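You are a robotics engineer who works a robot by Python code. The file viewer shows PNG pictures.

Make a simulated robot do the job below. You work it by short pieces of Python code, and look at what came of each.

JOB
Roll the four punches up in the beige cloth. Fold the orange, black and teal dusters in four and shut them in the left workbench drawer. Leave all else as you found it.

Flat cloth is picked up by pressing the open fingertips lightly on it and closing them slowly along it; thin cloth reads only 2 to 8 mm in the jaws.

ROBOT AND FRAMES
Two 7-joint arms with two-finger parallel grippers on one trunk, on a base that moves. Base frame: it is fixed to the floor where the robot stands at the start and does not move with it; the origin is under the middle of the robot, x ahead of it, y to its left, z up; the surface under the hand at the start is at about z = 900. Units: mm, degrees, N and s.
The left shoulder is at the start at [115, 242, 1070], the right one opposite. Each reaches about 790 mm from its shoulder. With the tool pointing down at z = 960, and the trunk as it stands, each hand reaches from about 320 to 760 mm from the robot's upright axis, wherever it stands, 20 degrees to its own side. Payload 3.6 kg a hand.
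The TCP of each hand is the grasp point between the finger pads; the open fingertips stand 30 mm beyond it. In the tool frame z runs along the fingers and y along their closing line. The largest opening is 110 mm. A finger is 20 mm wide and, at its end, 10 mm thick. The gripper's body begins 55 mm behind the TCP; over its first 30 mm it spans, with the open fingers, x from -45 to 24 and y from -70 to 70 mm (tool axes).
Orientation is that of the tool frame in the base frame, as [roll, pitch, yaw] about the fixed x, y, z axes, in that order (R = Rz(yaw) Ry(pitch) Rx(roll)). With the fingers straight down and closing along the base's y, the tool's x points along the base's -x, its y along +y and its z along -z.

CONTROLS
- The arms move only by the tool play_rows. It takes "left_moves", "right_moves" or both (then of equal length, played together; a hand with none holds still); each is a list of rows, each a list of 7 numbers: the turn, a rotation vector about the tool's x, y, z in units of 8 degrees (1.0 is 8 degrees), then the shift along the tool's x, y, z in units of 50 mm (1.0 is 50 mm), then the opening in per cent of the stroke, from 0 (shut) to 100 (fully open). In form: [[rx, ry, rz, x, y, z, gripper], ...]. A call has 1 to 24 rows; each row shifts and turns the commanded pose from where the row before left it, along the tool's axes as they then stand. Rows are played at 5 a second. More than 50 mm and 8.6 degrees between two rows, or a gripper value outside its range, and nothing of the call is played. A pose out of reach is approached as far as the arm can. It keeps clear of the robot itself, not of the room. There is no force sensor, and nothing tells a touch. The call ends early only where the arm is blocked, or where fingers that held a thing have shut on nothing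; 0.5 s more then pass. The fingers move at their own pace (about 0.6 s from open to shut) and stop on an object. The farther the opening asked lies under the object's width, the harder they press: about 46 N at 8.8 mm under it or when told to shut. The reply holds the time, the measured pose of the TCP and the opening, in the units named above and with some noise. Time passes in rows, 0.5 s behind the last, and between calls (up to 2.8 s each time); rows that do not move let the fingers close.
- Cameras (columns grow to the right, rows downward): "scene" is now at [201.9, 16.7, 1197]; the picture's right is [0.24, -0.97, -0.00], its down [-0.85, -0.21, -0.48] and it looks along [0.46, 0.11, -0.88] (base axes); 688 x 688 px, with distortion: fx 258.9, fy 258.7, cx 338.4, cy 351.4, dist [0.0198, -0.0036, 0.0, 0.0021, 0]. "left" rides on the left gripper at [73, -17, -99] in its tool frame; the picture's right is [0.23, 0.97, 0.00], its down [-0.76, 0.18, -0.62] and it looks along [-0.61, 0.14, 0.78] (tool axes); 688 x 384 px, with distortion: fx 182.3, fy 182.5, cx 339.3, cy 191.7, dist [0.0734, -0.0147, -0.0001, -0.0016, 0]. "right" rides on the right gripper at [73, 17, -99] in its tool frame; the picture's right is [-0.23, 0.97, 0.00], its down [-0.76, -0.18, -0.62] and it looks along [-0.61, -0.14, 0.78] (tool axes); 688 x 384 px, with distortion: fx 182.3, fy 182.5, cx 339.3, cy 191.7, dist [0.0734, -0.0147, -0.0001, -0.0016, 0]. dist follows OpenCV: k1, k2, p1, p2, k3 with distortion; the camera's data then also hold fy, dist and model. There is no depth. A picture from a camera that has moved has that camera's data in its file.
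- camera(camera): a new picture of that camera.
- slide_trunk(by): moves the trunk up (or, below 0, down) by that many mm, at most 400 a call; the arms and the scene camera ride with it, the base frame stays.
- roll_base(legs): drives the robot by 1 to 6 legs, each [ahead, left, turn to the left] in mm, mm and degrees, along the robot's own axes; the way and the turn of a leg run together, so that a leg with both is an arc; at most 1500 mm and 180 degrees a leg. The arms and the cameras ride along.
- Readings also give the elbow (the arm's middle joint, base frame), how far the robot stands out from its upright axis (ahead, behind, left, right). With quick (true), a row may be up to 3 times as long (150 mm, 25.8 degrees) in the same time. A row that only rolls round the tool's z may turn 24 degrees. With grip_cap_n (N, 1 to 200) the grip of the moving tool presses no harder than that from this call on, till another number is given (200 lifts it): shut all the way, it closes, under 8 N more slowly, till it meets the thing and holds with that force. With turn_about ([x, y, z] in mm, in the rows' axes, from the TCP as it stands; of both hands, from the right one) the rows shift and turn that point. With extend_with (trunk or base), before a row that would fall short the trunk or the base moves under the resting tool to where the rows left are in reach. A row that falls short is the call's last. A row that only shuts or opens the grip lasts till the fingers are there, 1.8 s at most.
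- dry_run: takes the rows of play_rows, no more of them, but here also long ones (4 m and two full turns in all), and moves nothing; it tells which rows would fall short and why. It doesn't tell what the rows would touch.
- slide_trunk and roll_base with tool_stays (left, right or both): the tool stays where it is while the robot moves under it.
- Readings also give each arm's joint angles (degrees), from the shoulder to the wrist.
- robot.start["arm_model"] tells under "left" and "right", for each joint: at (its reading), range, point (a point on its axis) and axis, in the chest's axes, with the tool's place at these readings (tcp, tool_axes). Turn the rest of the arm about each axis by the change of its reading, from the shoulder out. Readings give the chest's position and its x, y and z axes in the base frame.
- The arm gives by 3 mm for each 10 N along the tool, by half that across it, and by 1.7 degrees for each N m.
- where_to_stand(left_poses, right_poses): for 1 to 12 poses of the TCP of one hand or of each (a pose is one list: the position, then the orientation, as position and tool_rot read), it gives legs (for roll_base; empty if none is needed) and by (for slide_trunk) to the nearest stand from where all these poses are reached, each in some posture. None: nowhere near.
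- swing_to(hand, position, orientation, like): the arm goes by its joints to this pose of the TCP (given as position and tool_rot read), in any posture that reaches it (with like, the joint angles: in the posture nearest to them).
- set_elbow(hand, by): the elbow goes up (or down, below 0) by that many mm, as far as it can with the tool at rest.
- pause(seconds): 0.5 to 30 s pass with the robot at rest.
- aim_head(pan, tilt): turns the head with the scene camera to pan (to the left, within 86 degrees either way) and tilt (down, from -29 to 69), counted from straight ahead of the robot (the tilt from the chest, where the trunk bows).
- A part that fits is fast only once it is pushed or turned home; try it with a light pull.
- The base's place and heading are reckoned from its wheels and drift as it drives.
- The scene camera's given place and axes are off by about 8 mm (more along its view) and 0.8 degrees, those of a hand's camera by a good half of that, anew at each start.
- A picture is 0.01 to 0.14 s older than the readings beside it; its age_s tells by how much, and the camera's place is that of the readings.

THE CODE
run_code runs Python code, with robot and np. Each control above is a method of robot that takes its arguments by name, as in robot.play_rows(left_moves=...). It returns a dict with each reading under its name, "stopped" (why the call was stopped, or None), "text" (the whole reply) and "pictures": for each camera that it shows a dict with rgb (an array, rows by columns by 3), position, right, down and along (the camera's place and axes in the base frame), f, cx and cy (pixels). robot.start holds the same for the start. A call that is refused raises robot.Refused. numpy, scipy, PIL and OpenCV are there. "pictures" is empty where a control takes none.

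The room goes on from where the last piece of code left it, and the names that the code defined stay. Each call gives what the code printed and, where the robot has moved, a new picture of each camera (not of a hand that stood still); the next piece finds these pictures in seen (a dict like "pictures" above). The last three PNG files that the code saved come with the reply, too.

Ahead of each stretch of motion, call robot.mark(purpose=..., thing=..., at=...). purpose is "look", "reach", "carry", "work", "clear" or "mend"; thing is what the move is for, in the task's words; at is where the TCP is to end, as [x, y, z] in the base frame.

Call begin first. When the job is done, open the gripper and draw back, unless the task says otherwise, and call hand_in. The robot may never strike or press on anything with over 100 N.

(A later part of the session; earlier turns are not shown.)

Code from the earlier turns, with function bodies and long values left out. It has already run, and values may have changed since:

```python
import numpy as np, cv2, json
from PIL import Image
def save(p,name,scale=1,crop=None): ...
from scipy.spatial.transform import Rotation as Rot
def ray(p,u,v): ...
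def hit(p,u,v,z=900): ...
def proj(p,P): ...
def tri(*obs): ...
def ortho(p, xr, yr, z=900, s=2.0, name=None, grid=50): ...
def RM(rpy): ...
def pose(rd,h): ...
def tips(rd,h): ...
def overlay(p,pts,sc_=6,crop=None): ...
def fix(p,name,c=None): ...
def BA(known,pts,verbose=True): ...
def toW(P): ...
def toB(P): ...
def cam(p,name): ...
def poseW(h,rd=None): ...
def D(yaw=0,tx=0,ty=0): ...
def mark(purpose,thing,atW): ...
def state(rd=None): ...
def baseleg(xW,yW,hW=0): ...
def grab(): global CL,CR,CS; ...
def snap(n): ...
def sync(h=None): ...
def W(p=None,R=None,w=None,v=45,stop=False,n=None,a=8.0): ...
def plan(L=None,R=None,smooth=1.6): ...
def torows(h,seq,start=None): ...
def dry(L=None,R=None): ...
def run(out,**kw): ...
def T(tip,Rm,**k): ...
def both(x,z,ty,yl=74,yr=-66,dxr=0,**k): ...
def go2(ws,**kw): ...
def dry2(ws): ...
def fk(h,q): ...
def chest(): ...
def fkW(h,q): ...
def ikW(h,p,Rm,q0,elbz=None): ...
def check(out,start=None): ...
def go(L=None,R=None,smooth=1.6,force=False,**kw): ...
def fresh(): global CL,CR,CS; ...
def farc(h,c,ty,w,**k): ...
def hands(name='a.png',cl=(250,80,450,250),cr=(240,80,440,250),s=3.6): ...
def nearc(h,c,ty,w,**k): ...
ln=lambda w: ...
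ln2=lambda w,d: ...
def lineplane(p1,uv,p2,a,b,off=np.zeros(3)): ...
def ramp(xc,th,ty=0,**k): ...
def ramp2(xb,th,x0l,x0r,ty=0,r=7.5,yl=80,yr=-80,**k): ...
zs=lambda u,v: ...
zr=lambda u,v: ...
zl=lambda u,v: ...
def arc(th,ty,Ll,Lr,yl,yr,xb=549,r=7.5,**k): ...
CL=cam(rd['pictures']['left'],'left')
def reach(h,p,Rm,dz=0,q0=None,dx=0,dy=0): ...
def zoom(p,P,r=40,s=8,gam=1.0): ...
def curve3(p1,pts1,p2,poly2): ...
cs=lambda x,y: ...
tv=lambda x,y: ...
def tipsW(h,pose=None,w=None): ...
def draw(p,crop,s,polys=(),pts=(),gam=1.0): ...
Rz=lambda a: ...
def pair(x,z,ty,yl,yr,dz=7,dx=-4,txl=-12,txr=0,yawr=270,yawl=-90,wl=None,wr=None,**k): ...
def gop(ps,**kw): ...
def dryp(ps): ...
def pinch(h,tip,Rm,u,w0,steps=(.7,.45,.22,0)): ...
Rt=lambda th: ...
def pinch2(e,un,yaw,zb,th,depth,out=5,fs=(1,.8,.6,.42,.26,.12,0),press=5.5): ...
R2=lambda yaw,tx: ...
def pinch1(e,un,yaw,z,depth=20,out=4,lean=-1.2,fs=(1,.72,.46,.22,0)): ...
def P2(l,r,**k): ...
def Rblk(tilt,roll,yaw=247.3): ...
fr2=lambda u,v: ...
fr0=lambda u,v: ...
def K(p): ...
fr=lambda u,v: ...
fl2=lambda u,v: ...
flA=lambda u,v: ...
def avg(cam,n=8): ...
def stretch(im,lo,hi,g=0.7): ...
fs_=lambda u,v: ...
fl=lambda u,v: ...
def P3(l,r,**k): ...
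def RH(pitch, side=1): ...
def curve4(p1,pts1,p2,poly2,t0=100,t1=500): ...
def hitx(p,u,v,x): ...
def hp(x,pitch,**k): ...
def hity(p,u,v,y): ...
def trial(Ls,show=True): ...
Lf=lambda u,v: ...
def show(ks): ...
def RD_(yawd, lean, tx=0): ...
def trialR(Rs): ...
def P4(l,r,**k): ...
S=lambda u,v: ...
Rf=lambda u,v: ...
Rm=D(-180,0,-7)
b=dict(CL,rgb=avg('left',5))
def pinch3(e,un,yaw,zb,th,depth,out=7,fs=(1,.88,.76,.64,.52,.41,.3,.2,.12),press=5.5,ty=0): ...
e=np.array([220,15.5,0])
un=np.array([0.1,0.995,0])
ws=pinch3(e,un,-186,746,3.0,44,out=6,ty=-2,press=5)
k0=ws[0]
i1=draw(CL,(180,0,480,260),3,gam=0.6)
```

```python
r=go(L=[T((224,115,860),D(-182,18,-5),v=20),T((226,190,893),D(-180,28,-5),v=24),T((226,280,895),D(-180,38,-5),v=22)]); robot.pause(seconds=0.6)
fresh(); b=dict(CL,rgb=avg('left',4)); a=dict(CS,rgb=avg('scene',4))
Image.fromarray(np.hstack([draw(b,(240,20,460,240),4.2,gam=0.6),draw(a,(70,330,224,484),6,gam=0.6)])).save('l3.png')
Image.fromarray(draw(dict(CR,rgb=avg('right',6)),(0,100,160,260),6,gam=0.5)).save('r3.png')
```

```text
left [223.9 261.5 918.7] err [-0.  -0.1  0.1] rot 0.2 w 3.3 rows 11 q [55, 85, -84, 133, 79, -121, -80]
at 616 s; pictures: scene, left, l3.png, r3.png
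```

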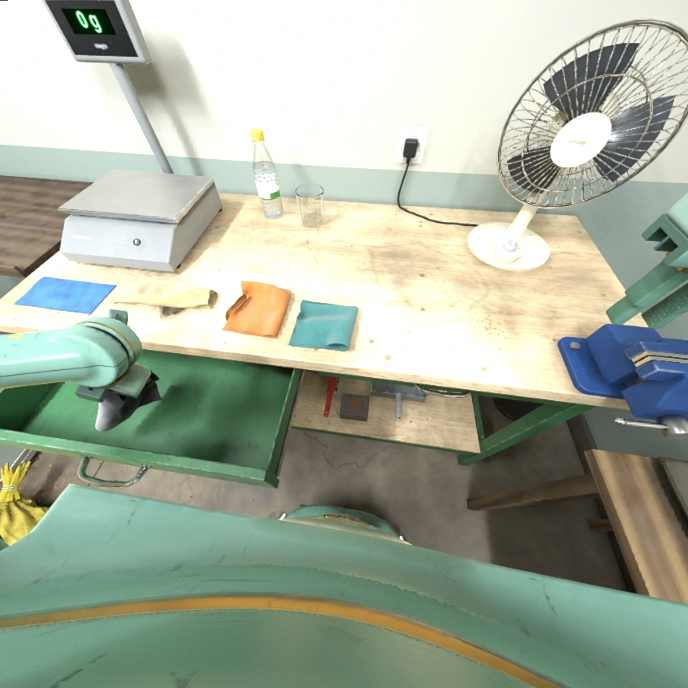

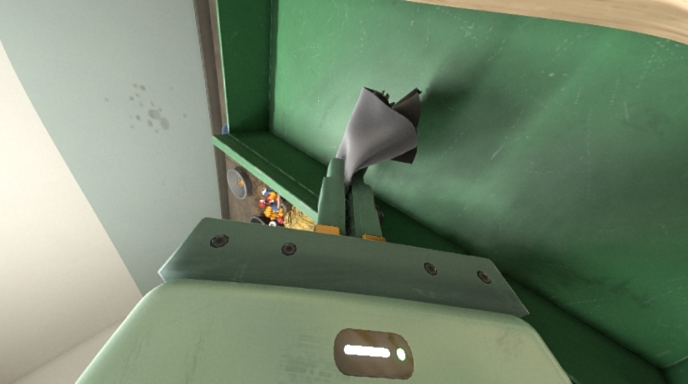

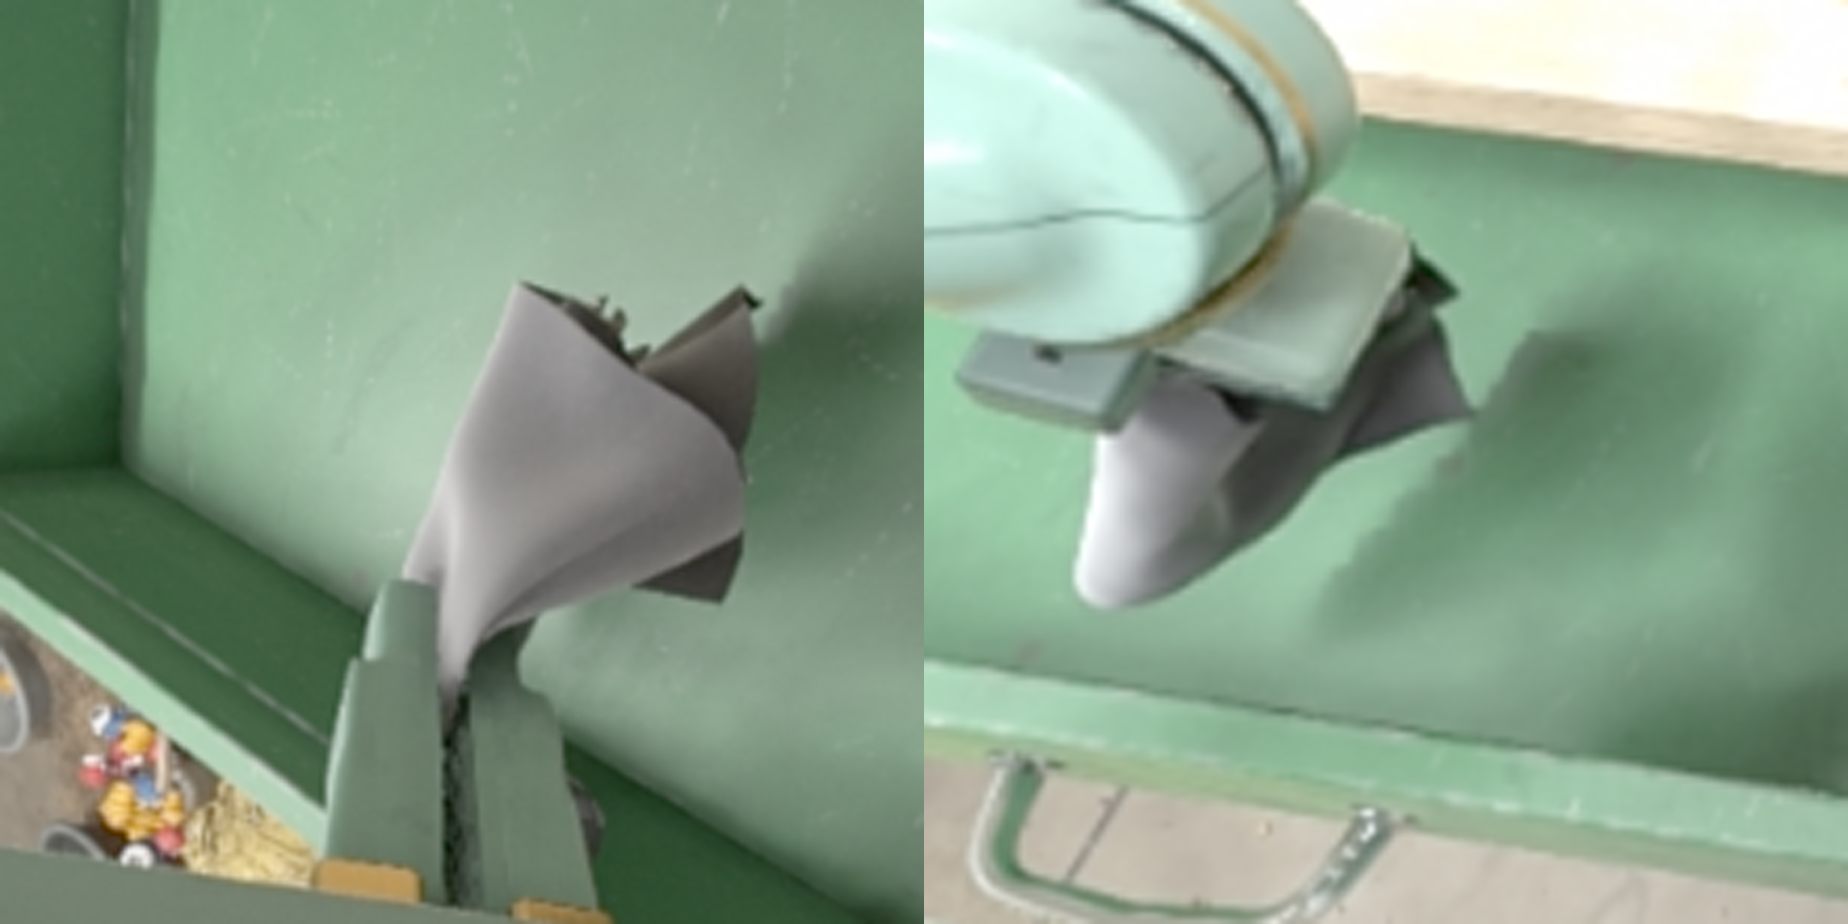

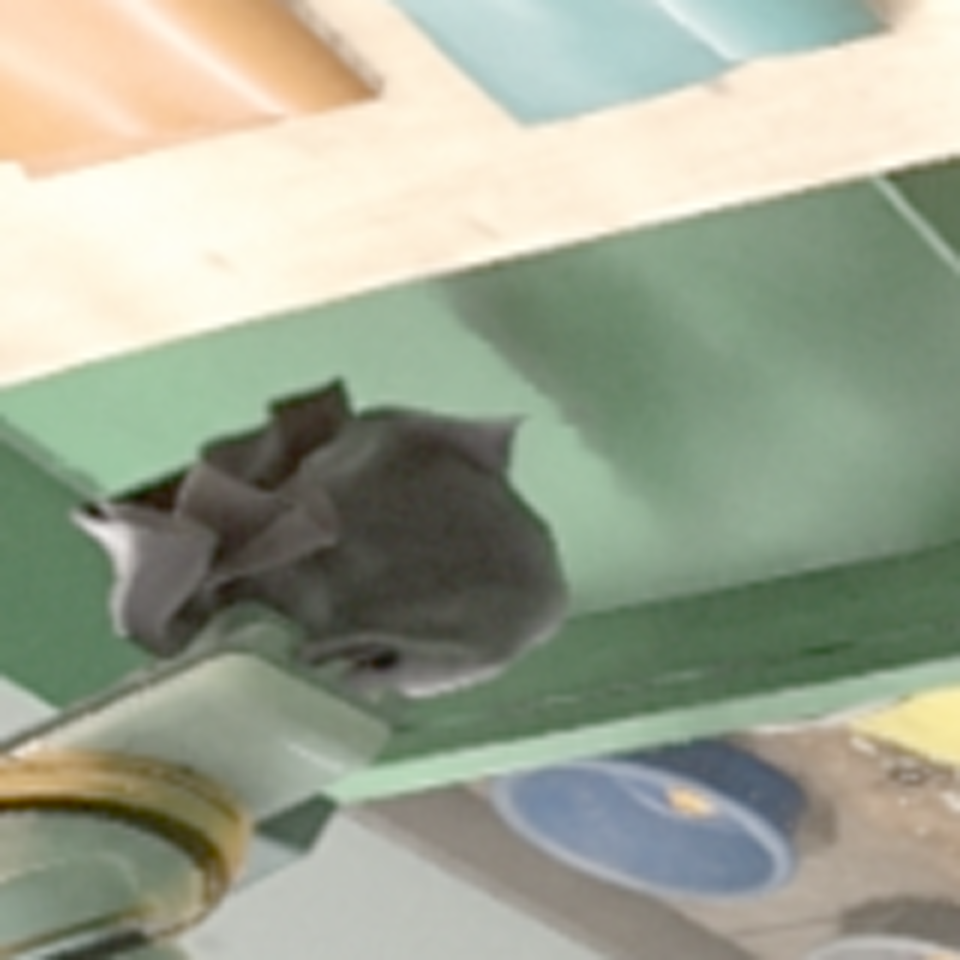

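```python
c=dict(CR)
for nm,s_,r_ in (('L4',(162.3,399.2),(87.5,169.7)),('L3',(159.3,378.7),(57,163))):
    X,res=tri((a,*s_),(c,*r_)); print(nm,X,res,proj(b,X).round(1))
for nm,l_ in (('p1',(421.7,91.5)),('p2',(416.5,88)),('top',(363.5,86.5)),('botfold',(411.5,163)),('topfold',(416.5,146))):
    for nm2,s_ in (('L4',(162.3,399.2)),('L3',(159.3,378.7))):
        X,res=tri((b,*l_),(a,*s_))
        if res[0]<8: print(nm,nm2,X,res)
Image.fromarray(draw(b,(350,70,440,180),10,gam=0.5)).save('l3.png')
```

```text
L4 [251.7 243.8 785.2] [0.9, 0.9] [[433.3 141.6]]
L3 [290.6 258.3 809.1] [1.5, 1.5] [[436.5  96.7]]
p1 L4 [284.6 306.4 701. ] [6.4, 6.4]
p1 L3 [294.1 273.5 796.5] [4.1, 4.1]
p2 L4 [288.1 319.2 686. ] [4.7, 4.7]
p2 L3 [296.5 281.2 788.7] [5.5, 5.5]
at 616 s; pictures: l3.png
```

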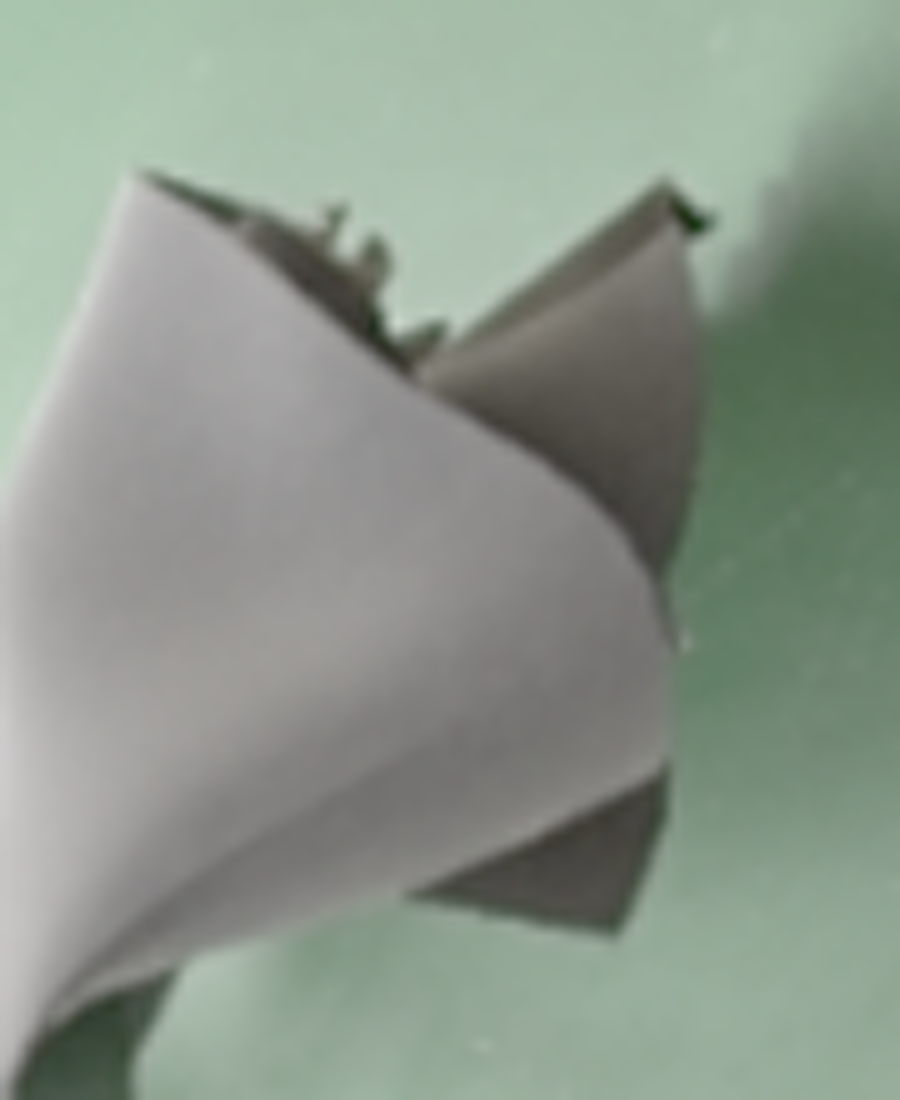

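```python
mark('mend','black duster: turn it so the bent corner lies on top',np.array([232,265,925]))
Ls=[T((228,280,905),D(-150,18,-3),a=9),T((230,280,910),D(-90,8,0),a=11),T((232,280,908),D(-30,18,3),a=11),T((232,280,900),D(0,45,5),a=8)]
r=go(L=Ls,quick=True); robot.pause(seconds=0.8)
fresh(); b=dict(CL,rgb=avg('left',4)); a=dict(CS,rgb=avg('scene',4))
Image.fromarray(np.hstack([draw(b,(240,20,460,240),4.2,gam=0.6),draw(a,(70,330,224,484),6,gam=0.6)])).save('l3.png')
Image.fromarray(draw(dict(CR,rgb=avg('right',6)),(0,100,160,260),6,gam=0.5)).save('r3.png')
```

```text
left [233.5 258.1 921.3] err [-0.3 -0.7  0.2] rot 0.1 w 3.3 rows 20 q [61, 76, -87, 128, 98, -143, 110]
at 622 s; pictures: scene, left, l3.png, r3.png
```

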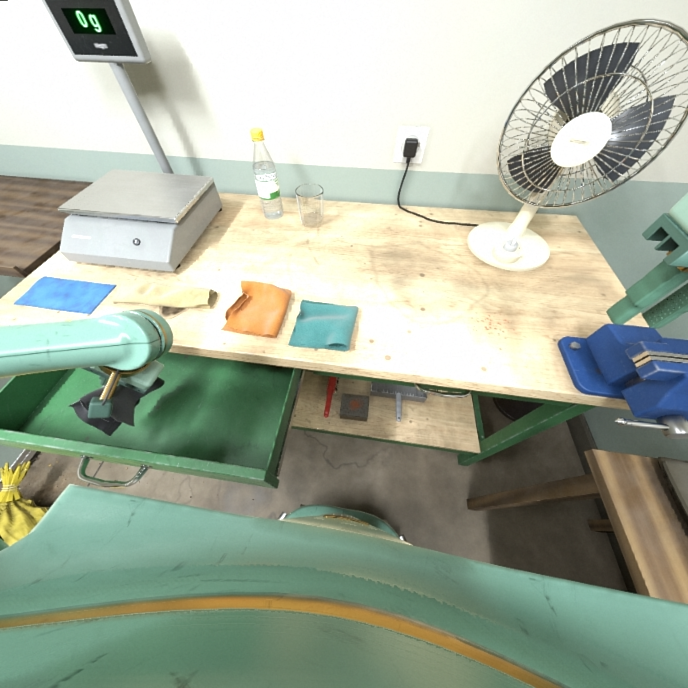

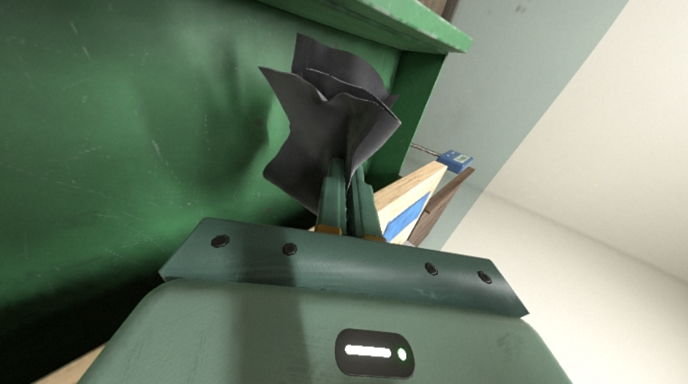

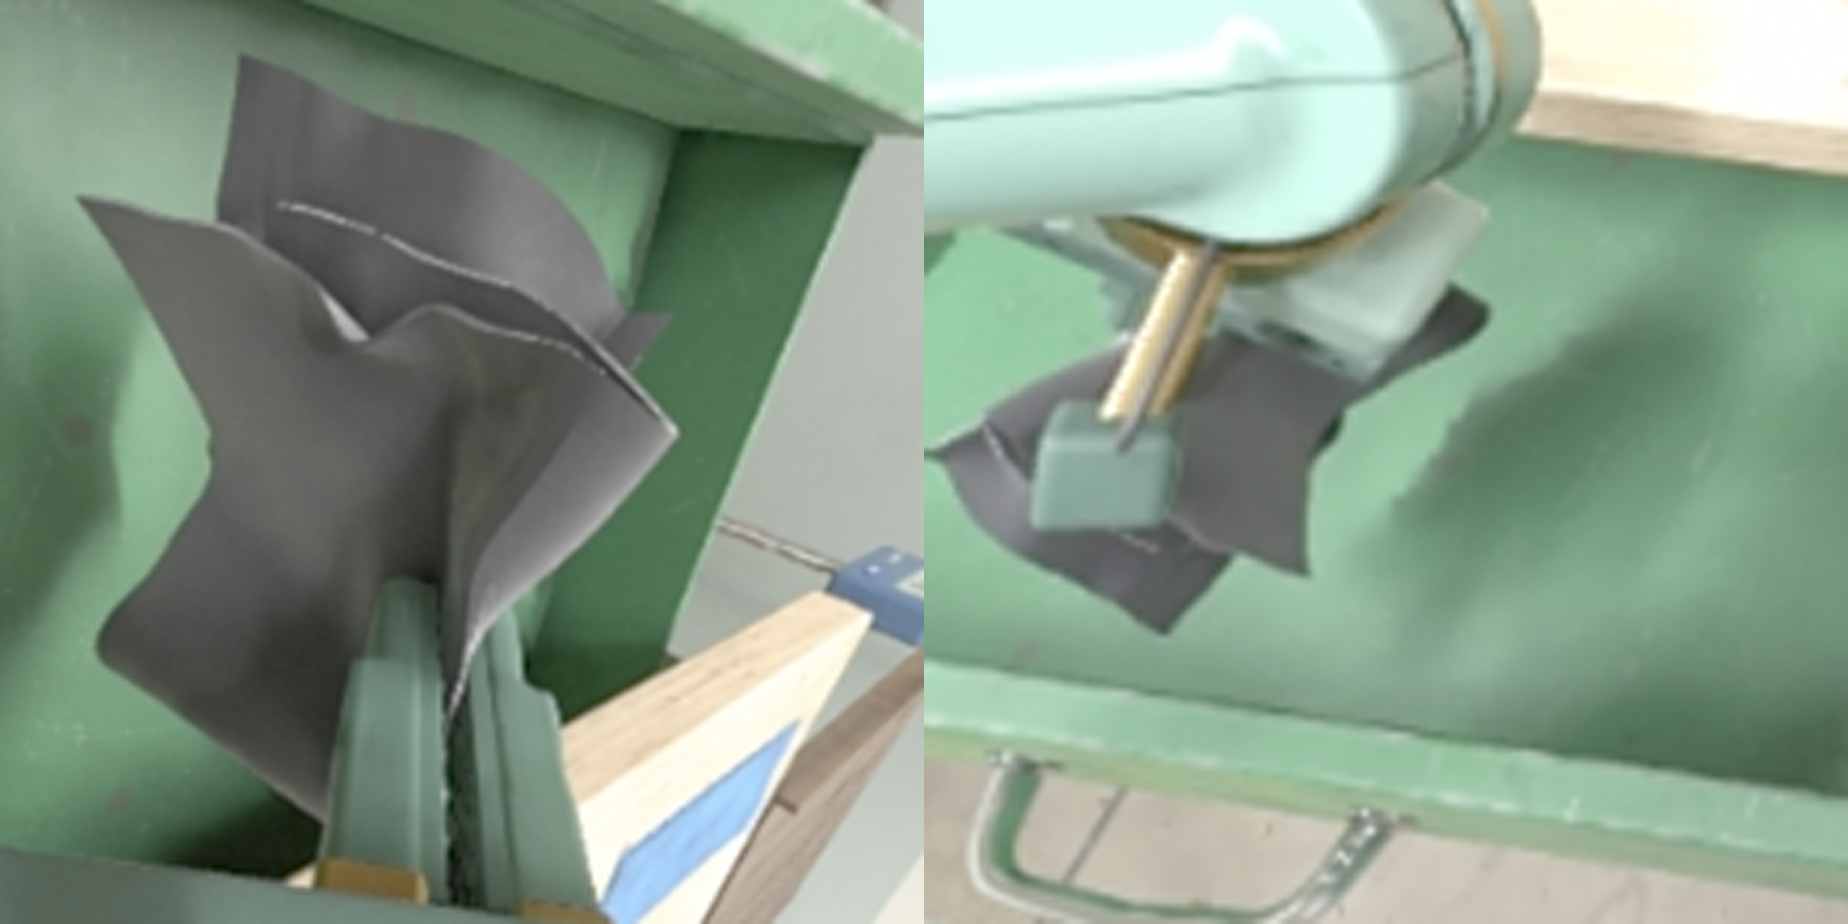

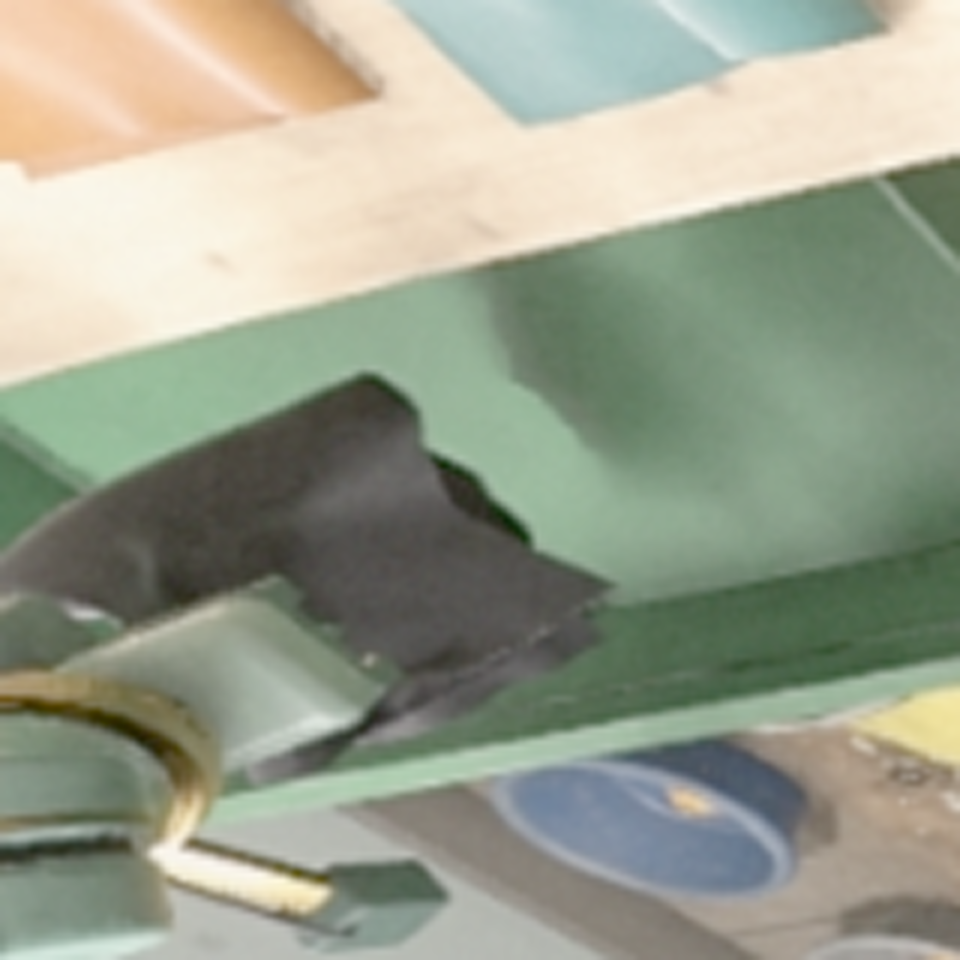

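```python
print('L1 corner',tri((b,258.6,66.4),(a,133.6,425.4)))
print('L1 hem up',tri((b,299,74.5),(a,118,421)))
print('L1 hem mid',tri((b,290,127),(a,134,407)))
print('spine end',tri((b,263.8,174),(a,163.5,382.5)))
print('L3 corner',tri((b,297,32.5),(a,110,435.3)))
print(curve4(b,[(262,67),(275,71),(288,72),(300,76),(312,85)],a,[(133.6,425.4),(126,423.5),(118,421),(111,415)],100,330))
print(curve4(b,[(262,72),(275,93),(290,127),(280,150)],a,[(133.6,425.4),(133.5,415),(134,407),(139,398),(150,391),(163,384)],100,330))
```

```text
L1 corner (array([180.7, 264.8, 797.3]), [3.0, 3.0])
L1 hem up (array([182.8, 299. , 804.4]), [4.2, 4.2])
L1 hem mid (array([228.2, 296. , 791.3]), [4.8, 4.8])
spine end (array([295.5, 268.8, 778.3]), [0.7, 0.7])
L3 corner (array([152.8, 290.3, 812.5]), [3.7, 3.7])
[[171.6 232.5 869.7   0. ]
 [173.5 244.7 861.    0.3]
 [176.  272.9 830.8   2.7]
 [172.6 249.5 879.4   4.3]
 [184.4 302.3 824.4   4.5]]
[[183.1 275.5 782.9   1.7]
 [202.  293.3 772.3   0.1]
 [242.6 315.9 765.4   0. ]
 [264.  290.4 781.8   0. ]]
at 622 s; pictures: none, as the robot has not moved
```

```python
c=dict(CR)
print('L1 corner',tri((b,258.6,66.4),(a,133.6,425.4),(c,102,197.5)),tri((b,258.6,66.4),(c,102,197.5)))
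print('spine',tri((b,263.8,174),(a,163.5,382.5),(c,61.7,162.5)),tri((b,263.8,174),(c,61.7,162.5)))
print('hem mid',tri((b,290,129),(c,88.5,191.5)))
print(curve4(b,[(262,67),(275,71),(288,72),(300,76),(312,85),(327,100)],c,[(102,197.5),(95,202),(83,209),(70,212),(60,219)],100,330))
print(curve4(b,[(262,72),(275,93),(290,127),(280,150)],c,[(102,197.5),(88.5,191.5),(75,181),(70,173),(62,163)],100,330))
print(b['position'])
```

```text
L1 corner (array([177.2, 253.8, 813.9]), [3.7, 4.5, 2.4]) (array([175.2, 257.8, 812.1]), [1.6, 1.6])
spine (array([286.5, 258.9, 796.4]), [3.5, 4.5, 2.8]) (array([284.9, 261.4, 796.5]), [1.9, 1.9])
hem mid (array([210.9, 266.9, 824.5]), [13.0, 13.0])
[[175.  251.9 830.9   0. ]
 [175.1 254.  844.5   0.1]
 [174.  259.2 852.2   0.1]
 [174.5 262.3 861.6   0.1]
 [178.  266.6 869.1   0.1]
 [182.4 262.5 889.6   0.1]]
[[180.1 261.5 810.9   0.1]
 [195.  272.6 809.3   0.2]
 [231.9 297.3 794.3   0.1]
 [258.8 284.5 792.2   0.1]]
[161.7 175.9 982.9]
at 622 s; pictures: none, as the robot has not moved
```

```python
mark('mend','black duster: lay it flat in the drawer',np.array([243,60,790]))
Ls=[T((243,290,885),D(0,61,8),a=7,v=12),T((244,245,852),D(0,61,8),v=22),T((244,195,824),D(0,55,8),v=22),T((244,150,802),D(0,44,8),v=18)]
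r=go(L=Ls)
fresh(); b=dict(CL,rgb=avg('left',4)); a=dict(CS,rgb=avg('scene',4))
Image.fromarray(np.hstack([draw(b,(220,0,480,240),3.85,gam=0.6),draw(a,(110,330,264,484),6,gam=0.6)])).save('l3.png')
```

```text
left [247.2 127.7 823.4] err [ 0.2 -1.4  0. ] rot 0.2 w 3.3 rows 10 q [70, 45, -112, 112, 104, -136, 128]
at 625 s; pictures: scene, left, l3.png
```

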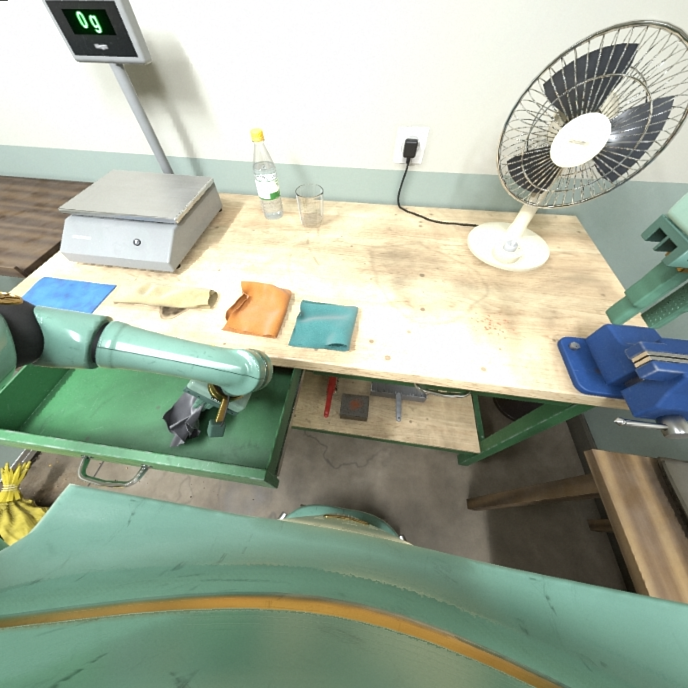

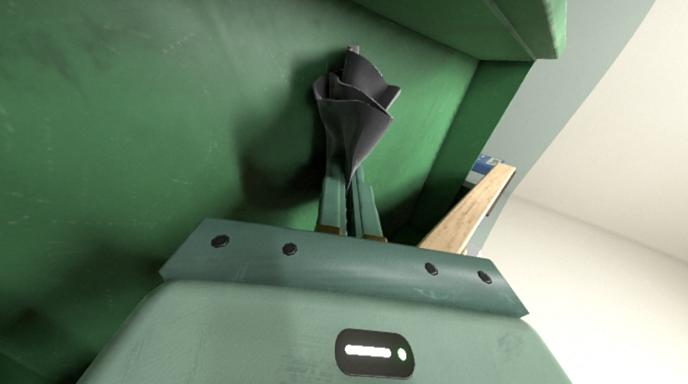

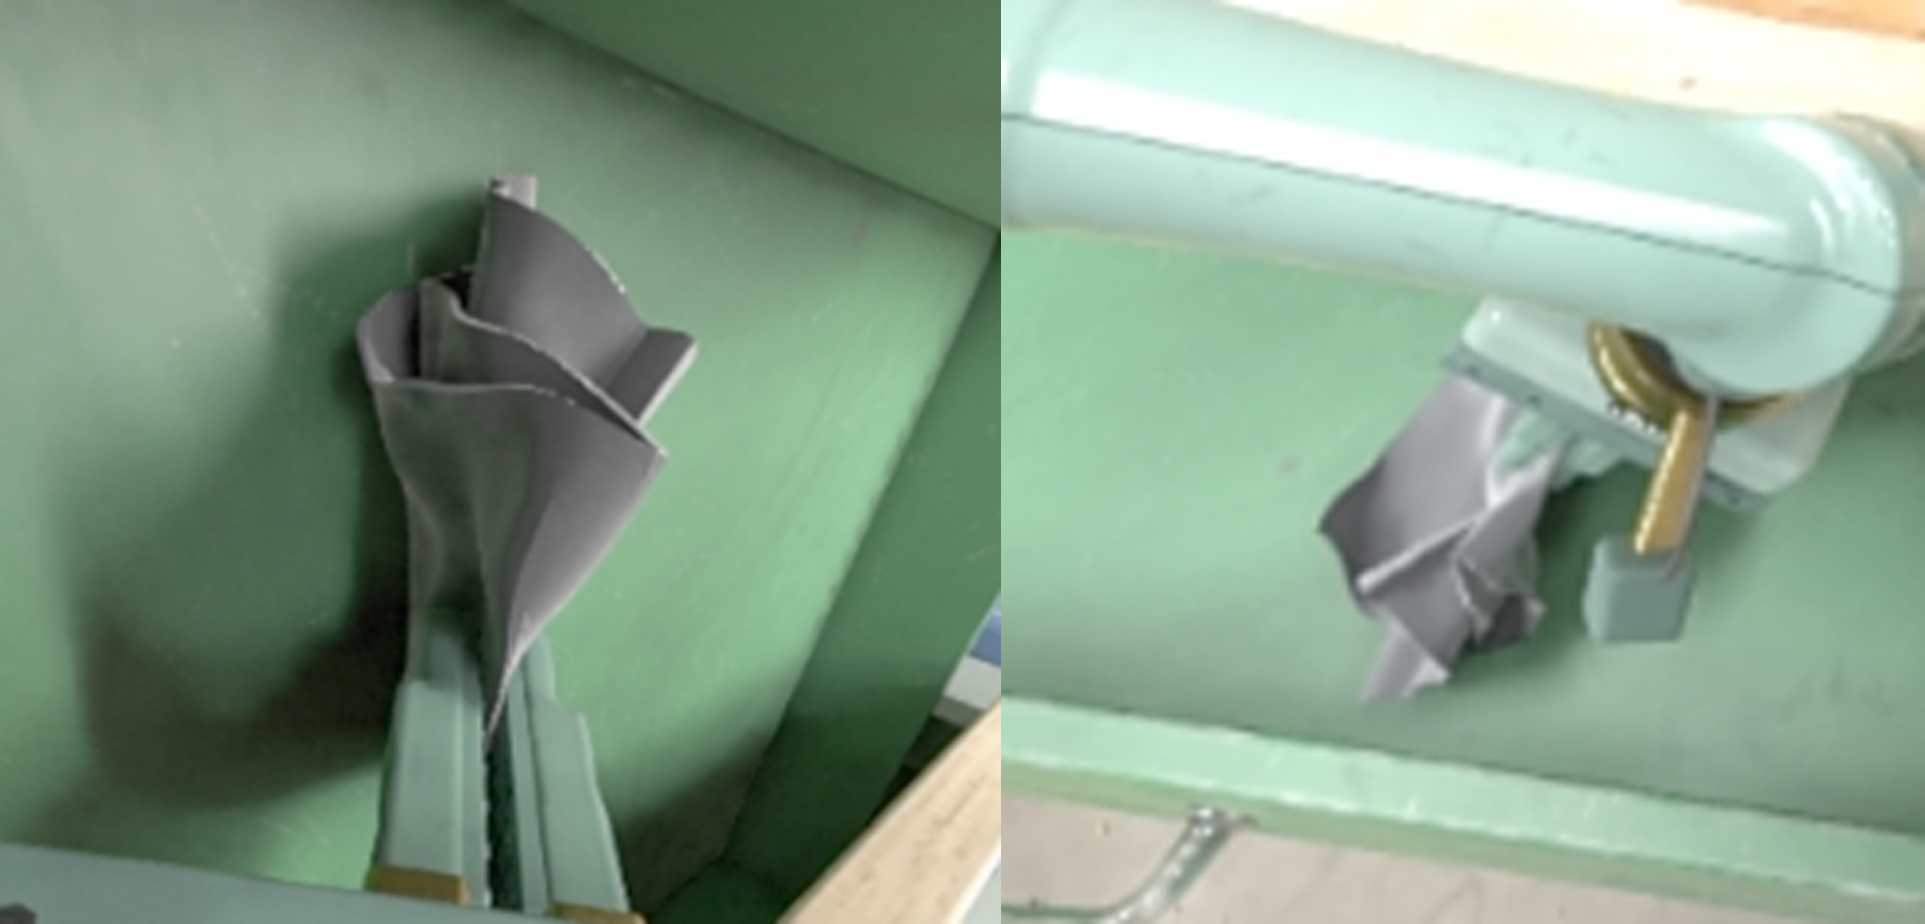

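```python
Ls=[T((244,112,782),D(0,28,8),v=14),T((244,82,768),D(0,13,8),v=12),T((244,62,761),D(0,4,8),v=10)]
r=go(L=Ls)
fresh(); b=dict(CL,rgb=avg('left',4)); a=dict(CS,rgb=avg('scene',4))
Image.fromarray(np.hstack([draw(b,(260,0,520,240),3.85,gam=0.6),draw(a,(140,330,294,484),6,gam=0.6)])).save('l3.png')
```

```text
left [248.   59.8 790.9] err [-0.1 -0.1  0.3] rot 0.3 w 3.3 rows 7 q [56, 56, -90, 114, 87, -91, 90]
at 627 s; pictures: scene, left, l3.png
```

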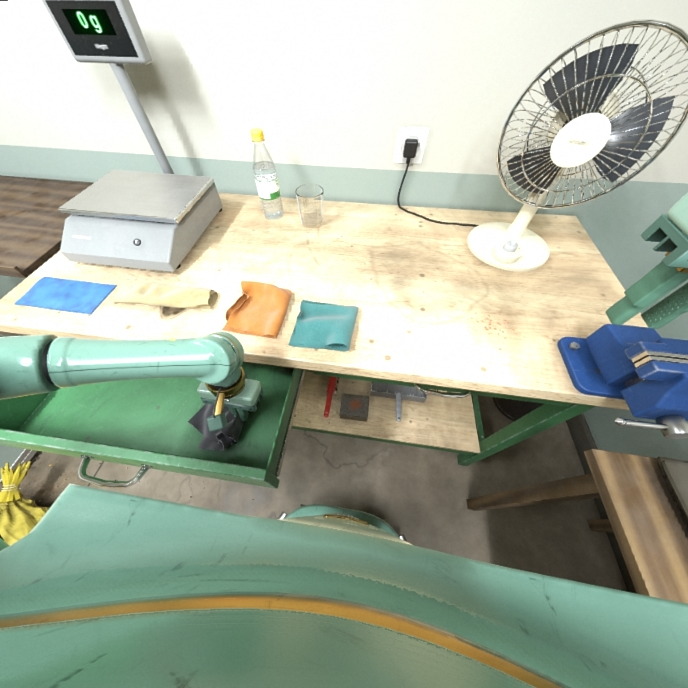

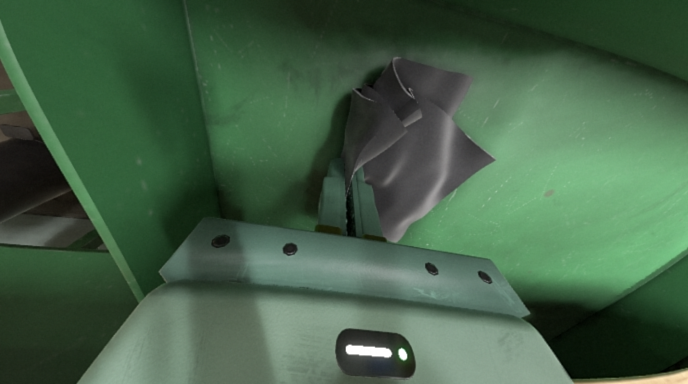

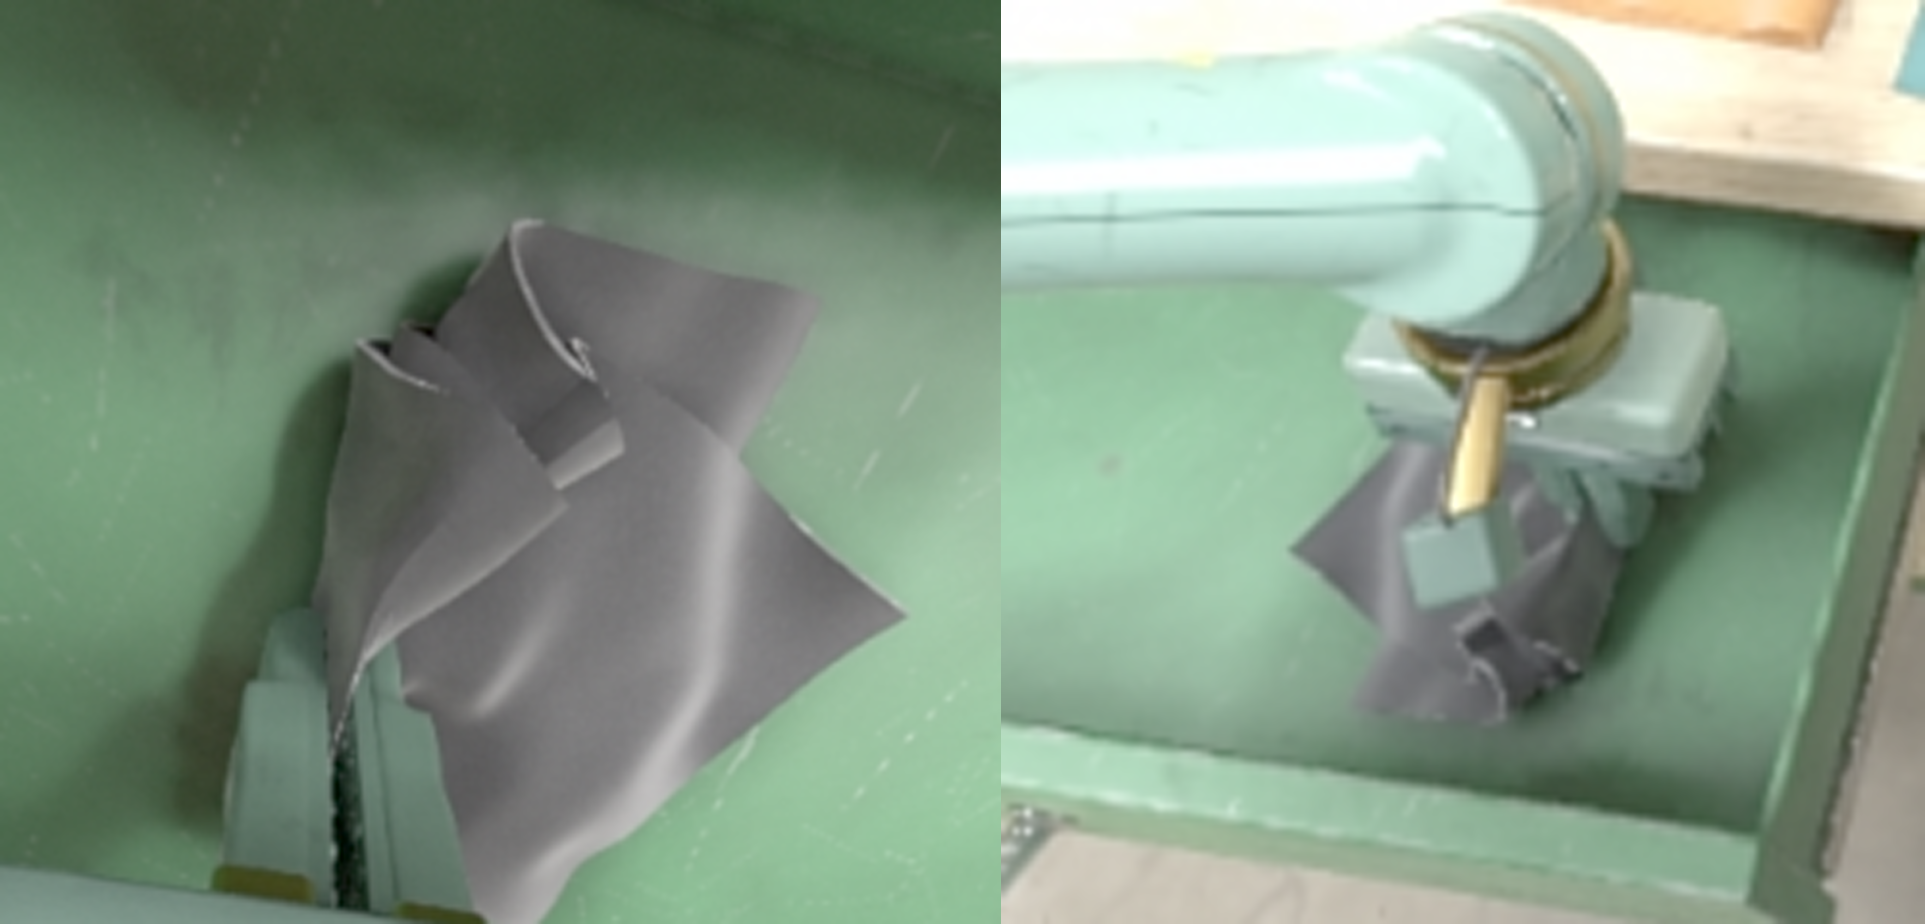

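```python
Rm=D(0,0,8)
mark('clear','black duster',np.array([248,40,900]))
r=go(L=[T((244,56,763),D(0,2,8),w=16,n=1),T((244,48,764),Rm,w=30,n=1),T((244,38,765),D(0,-4,8),w=30,n=1),T((244,26,766),D(0,-9,8),w=24,n=1),T((244,14,768),D(0,-14,8),w=18,n=1),T((244,6,774),D(0,-17,8),w=18,n=1),T((244,8,800),D(0,-14,8),n=1),T((246,25,840),D(0,-8,6),v=30),T((250,60,880),D(-12,0,3),v=30)])
fresh(); b=dict(CL,rgb=avg('left',4)); a=dict(CS,rgb=avg('scene',4))
Image.fromarray(np.hstack([draw(b,(260,40,480,240),4.6,gam=0.6),draw(a,(170,360,290,475),8,gam=0.6)])).save('l3.png')
```

```text
left [251.1  59.8 909.9] err [-0.4 -0.2 -0.1] rot 0.3 w 16.3 rows 11 q [67, 67, -84, 132, 100, -100, 85]
at 629 s; pictures: scene, left, l3.png
```

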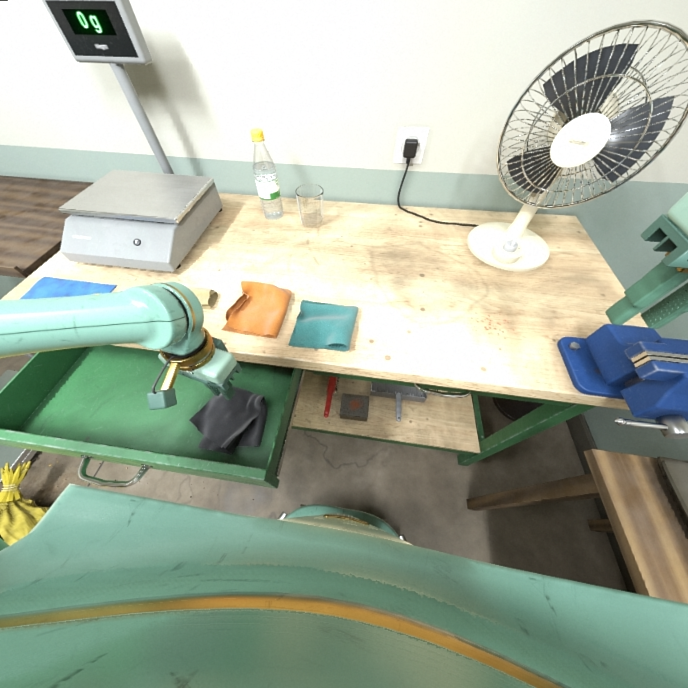

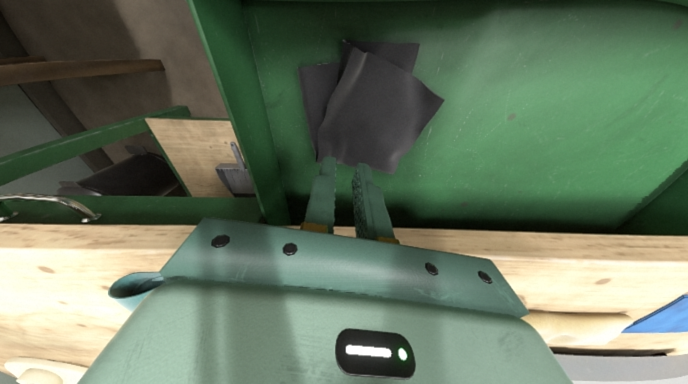

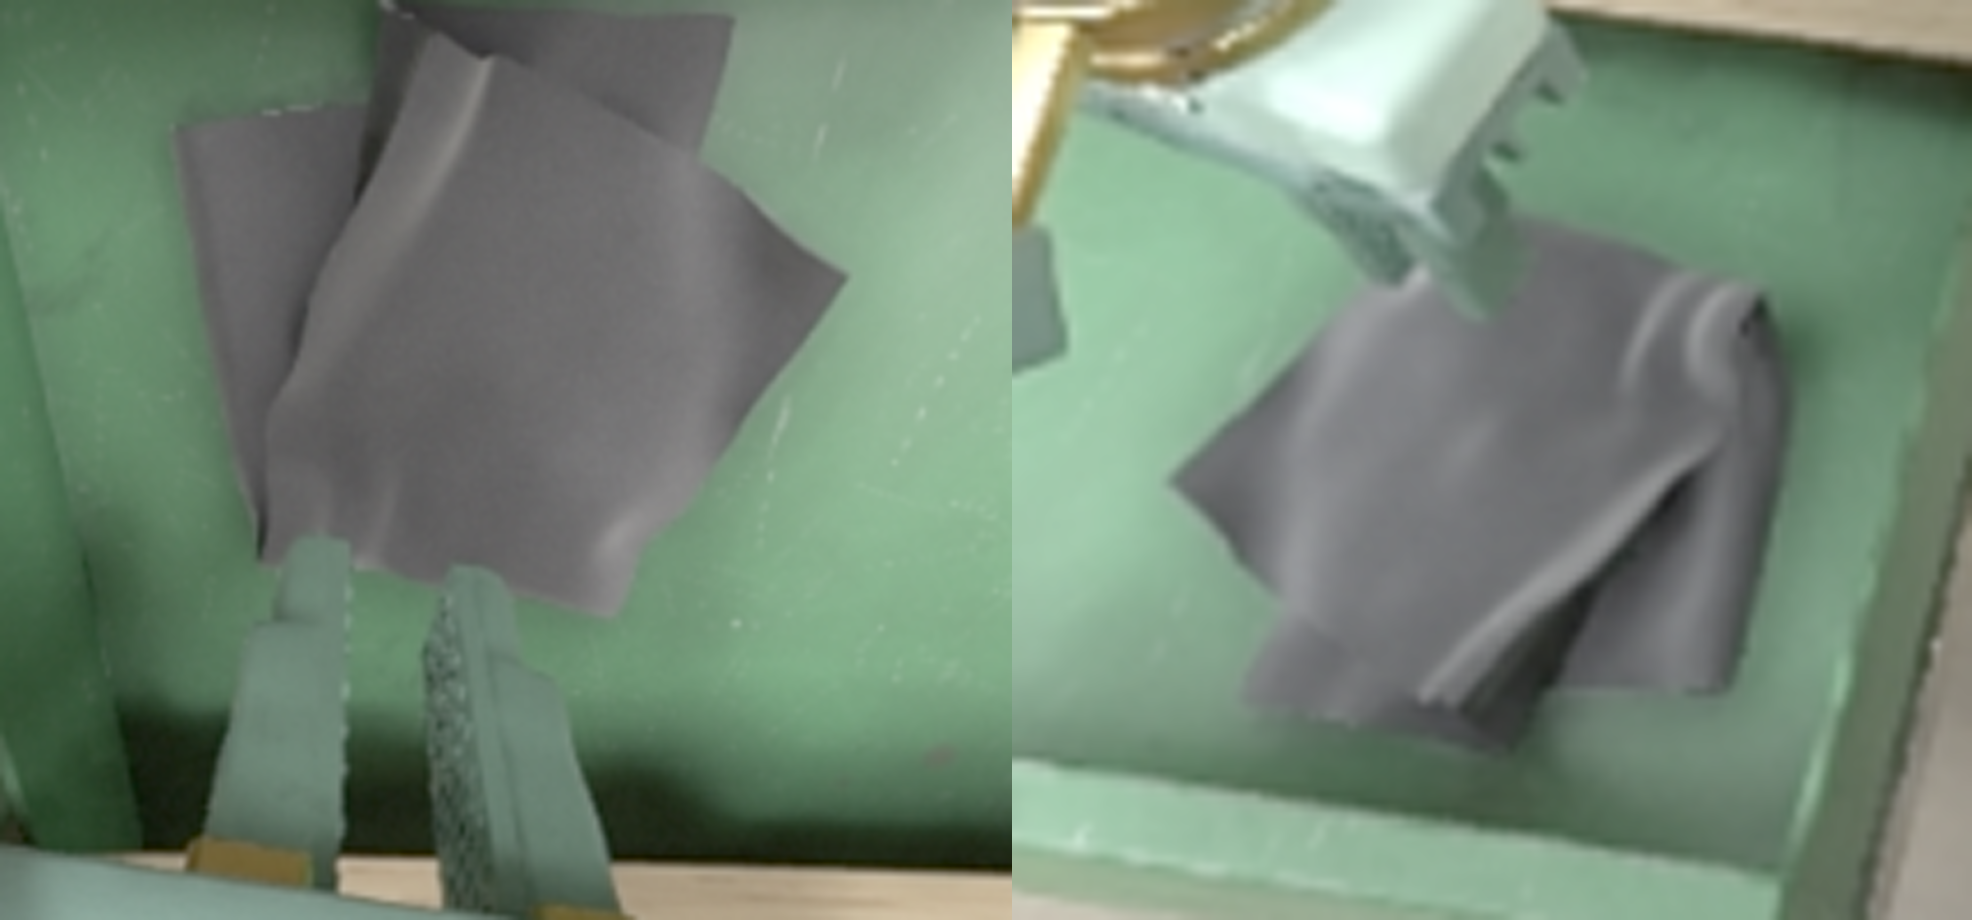

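```python
b=dict(CL,rgb=avg('left',8)); a=dict(CS,rgb=avg('scene',6))
b2=dict(b,rgb=stretch(b['rgb'].astype(float),25,120)); a2=dict(a,rgb=stretch(a['rgb'].astype(float),25,130))
ortho(b2,(130,350),(-40,230),z=752,s=4,name='o2.png',grid=20);
ortho(a2,(130,350),(-40,230),z=752,s=4,name='o1.png',grid=20);
Image.fromarray(stretch(draw(b,(290,25,455,185),6).astype(float),25,110)).save('l3.png')
```

```text
at 629 s; pictures: o2.png, o1.png, l3.png
```

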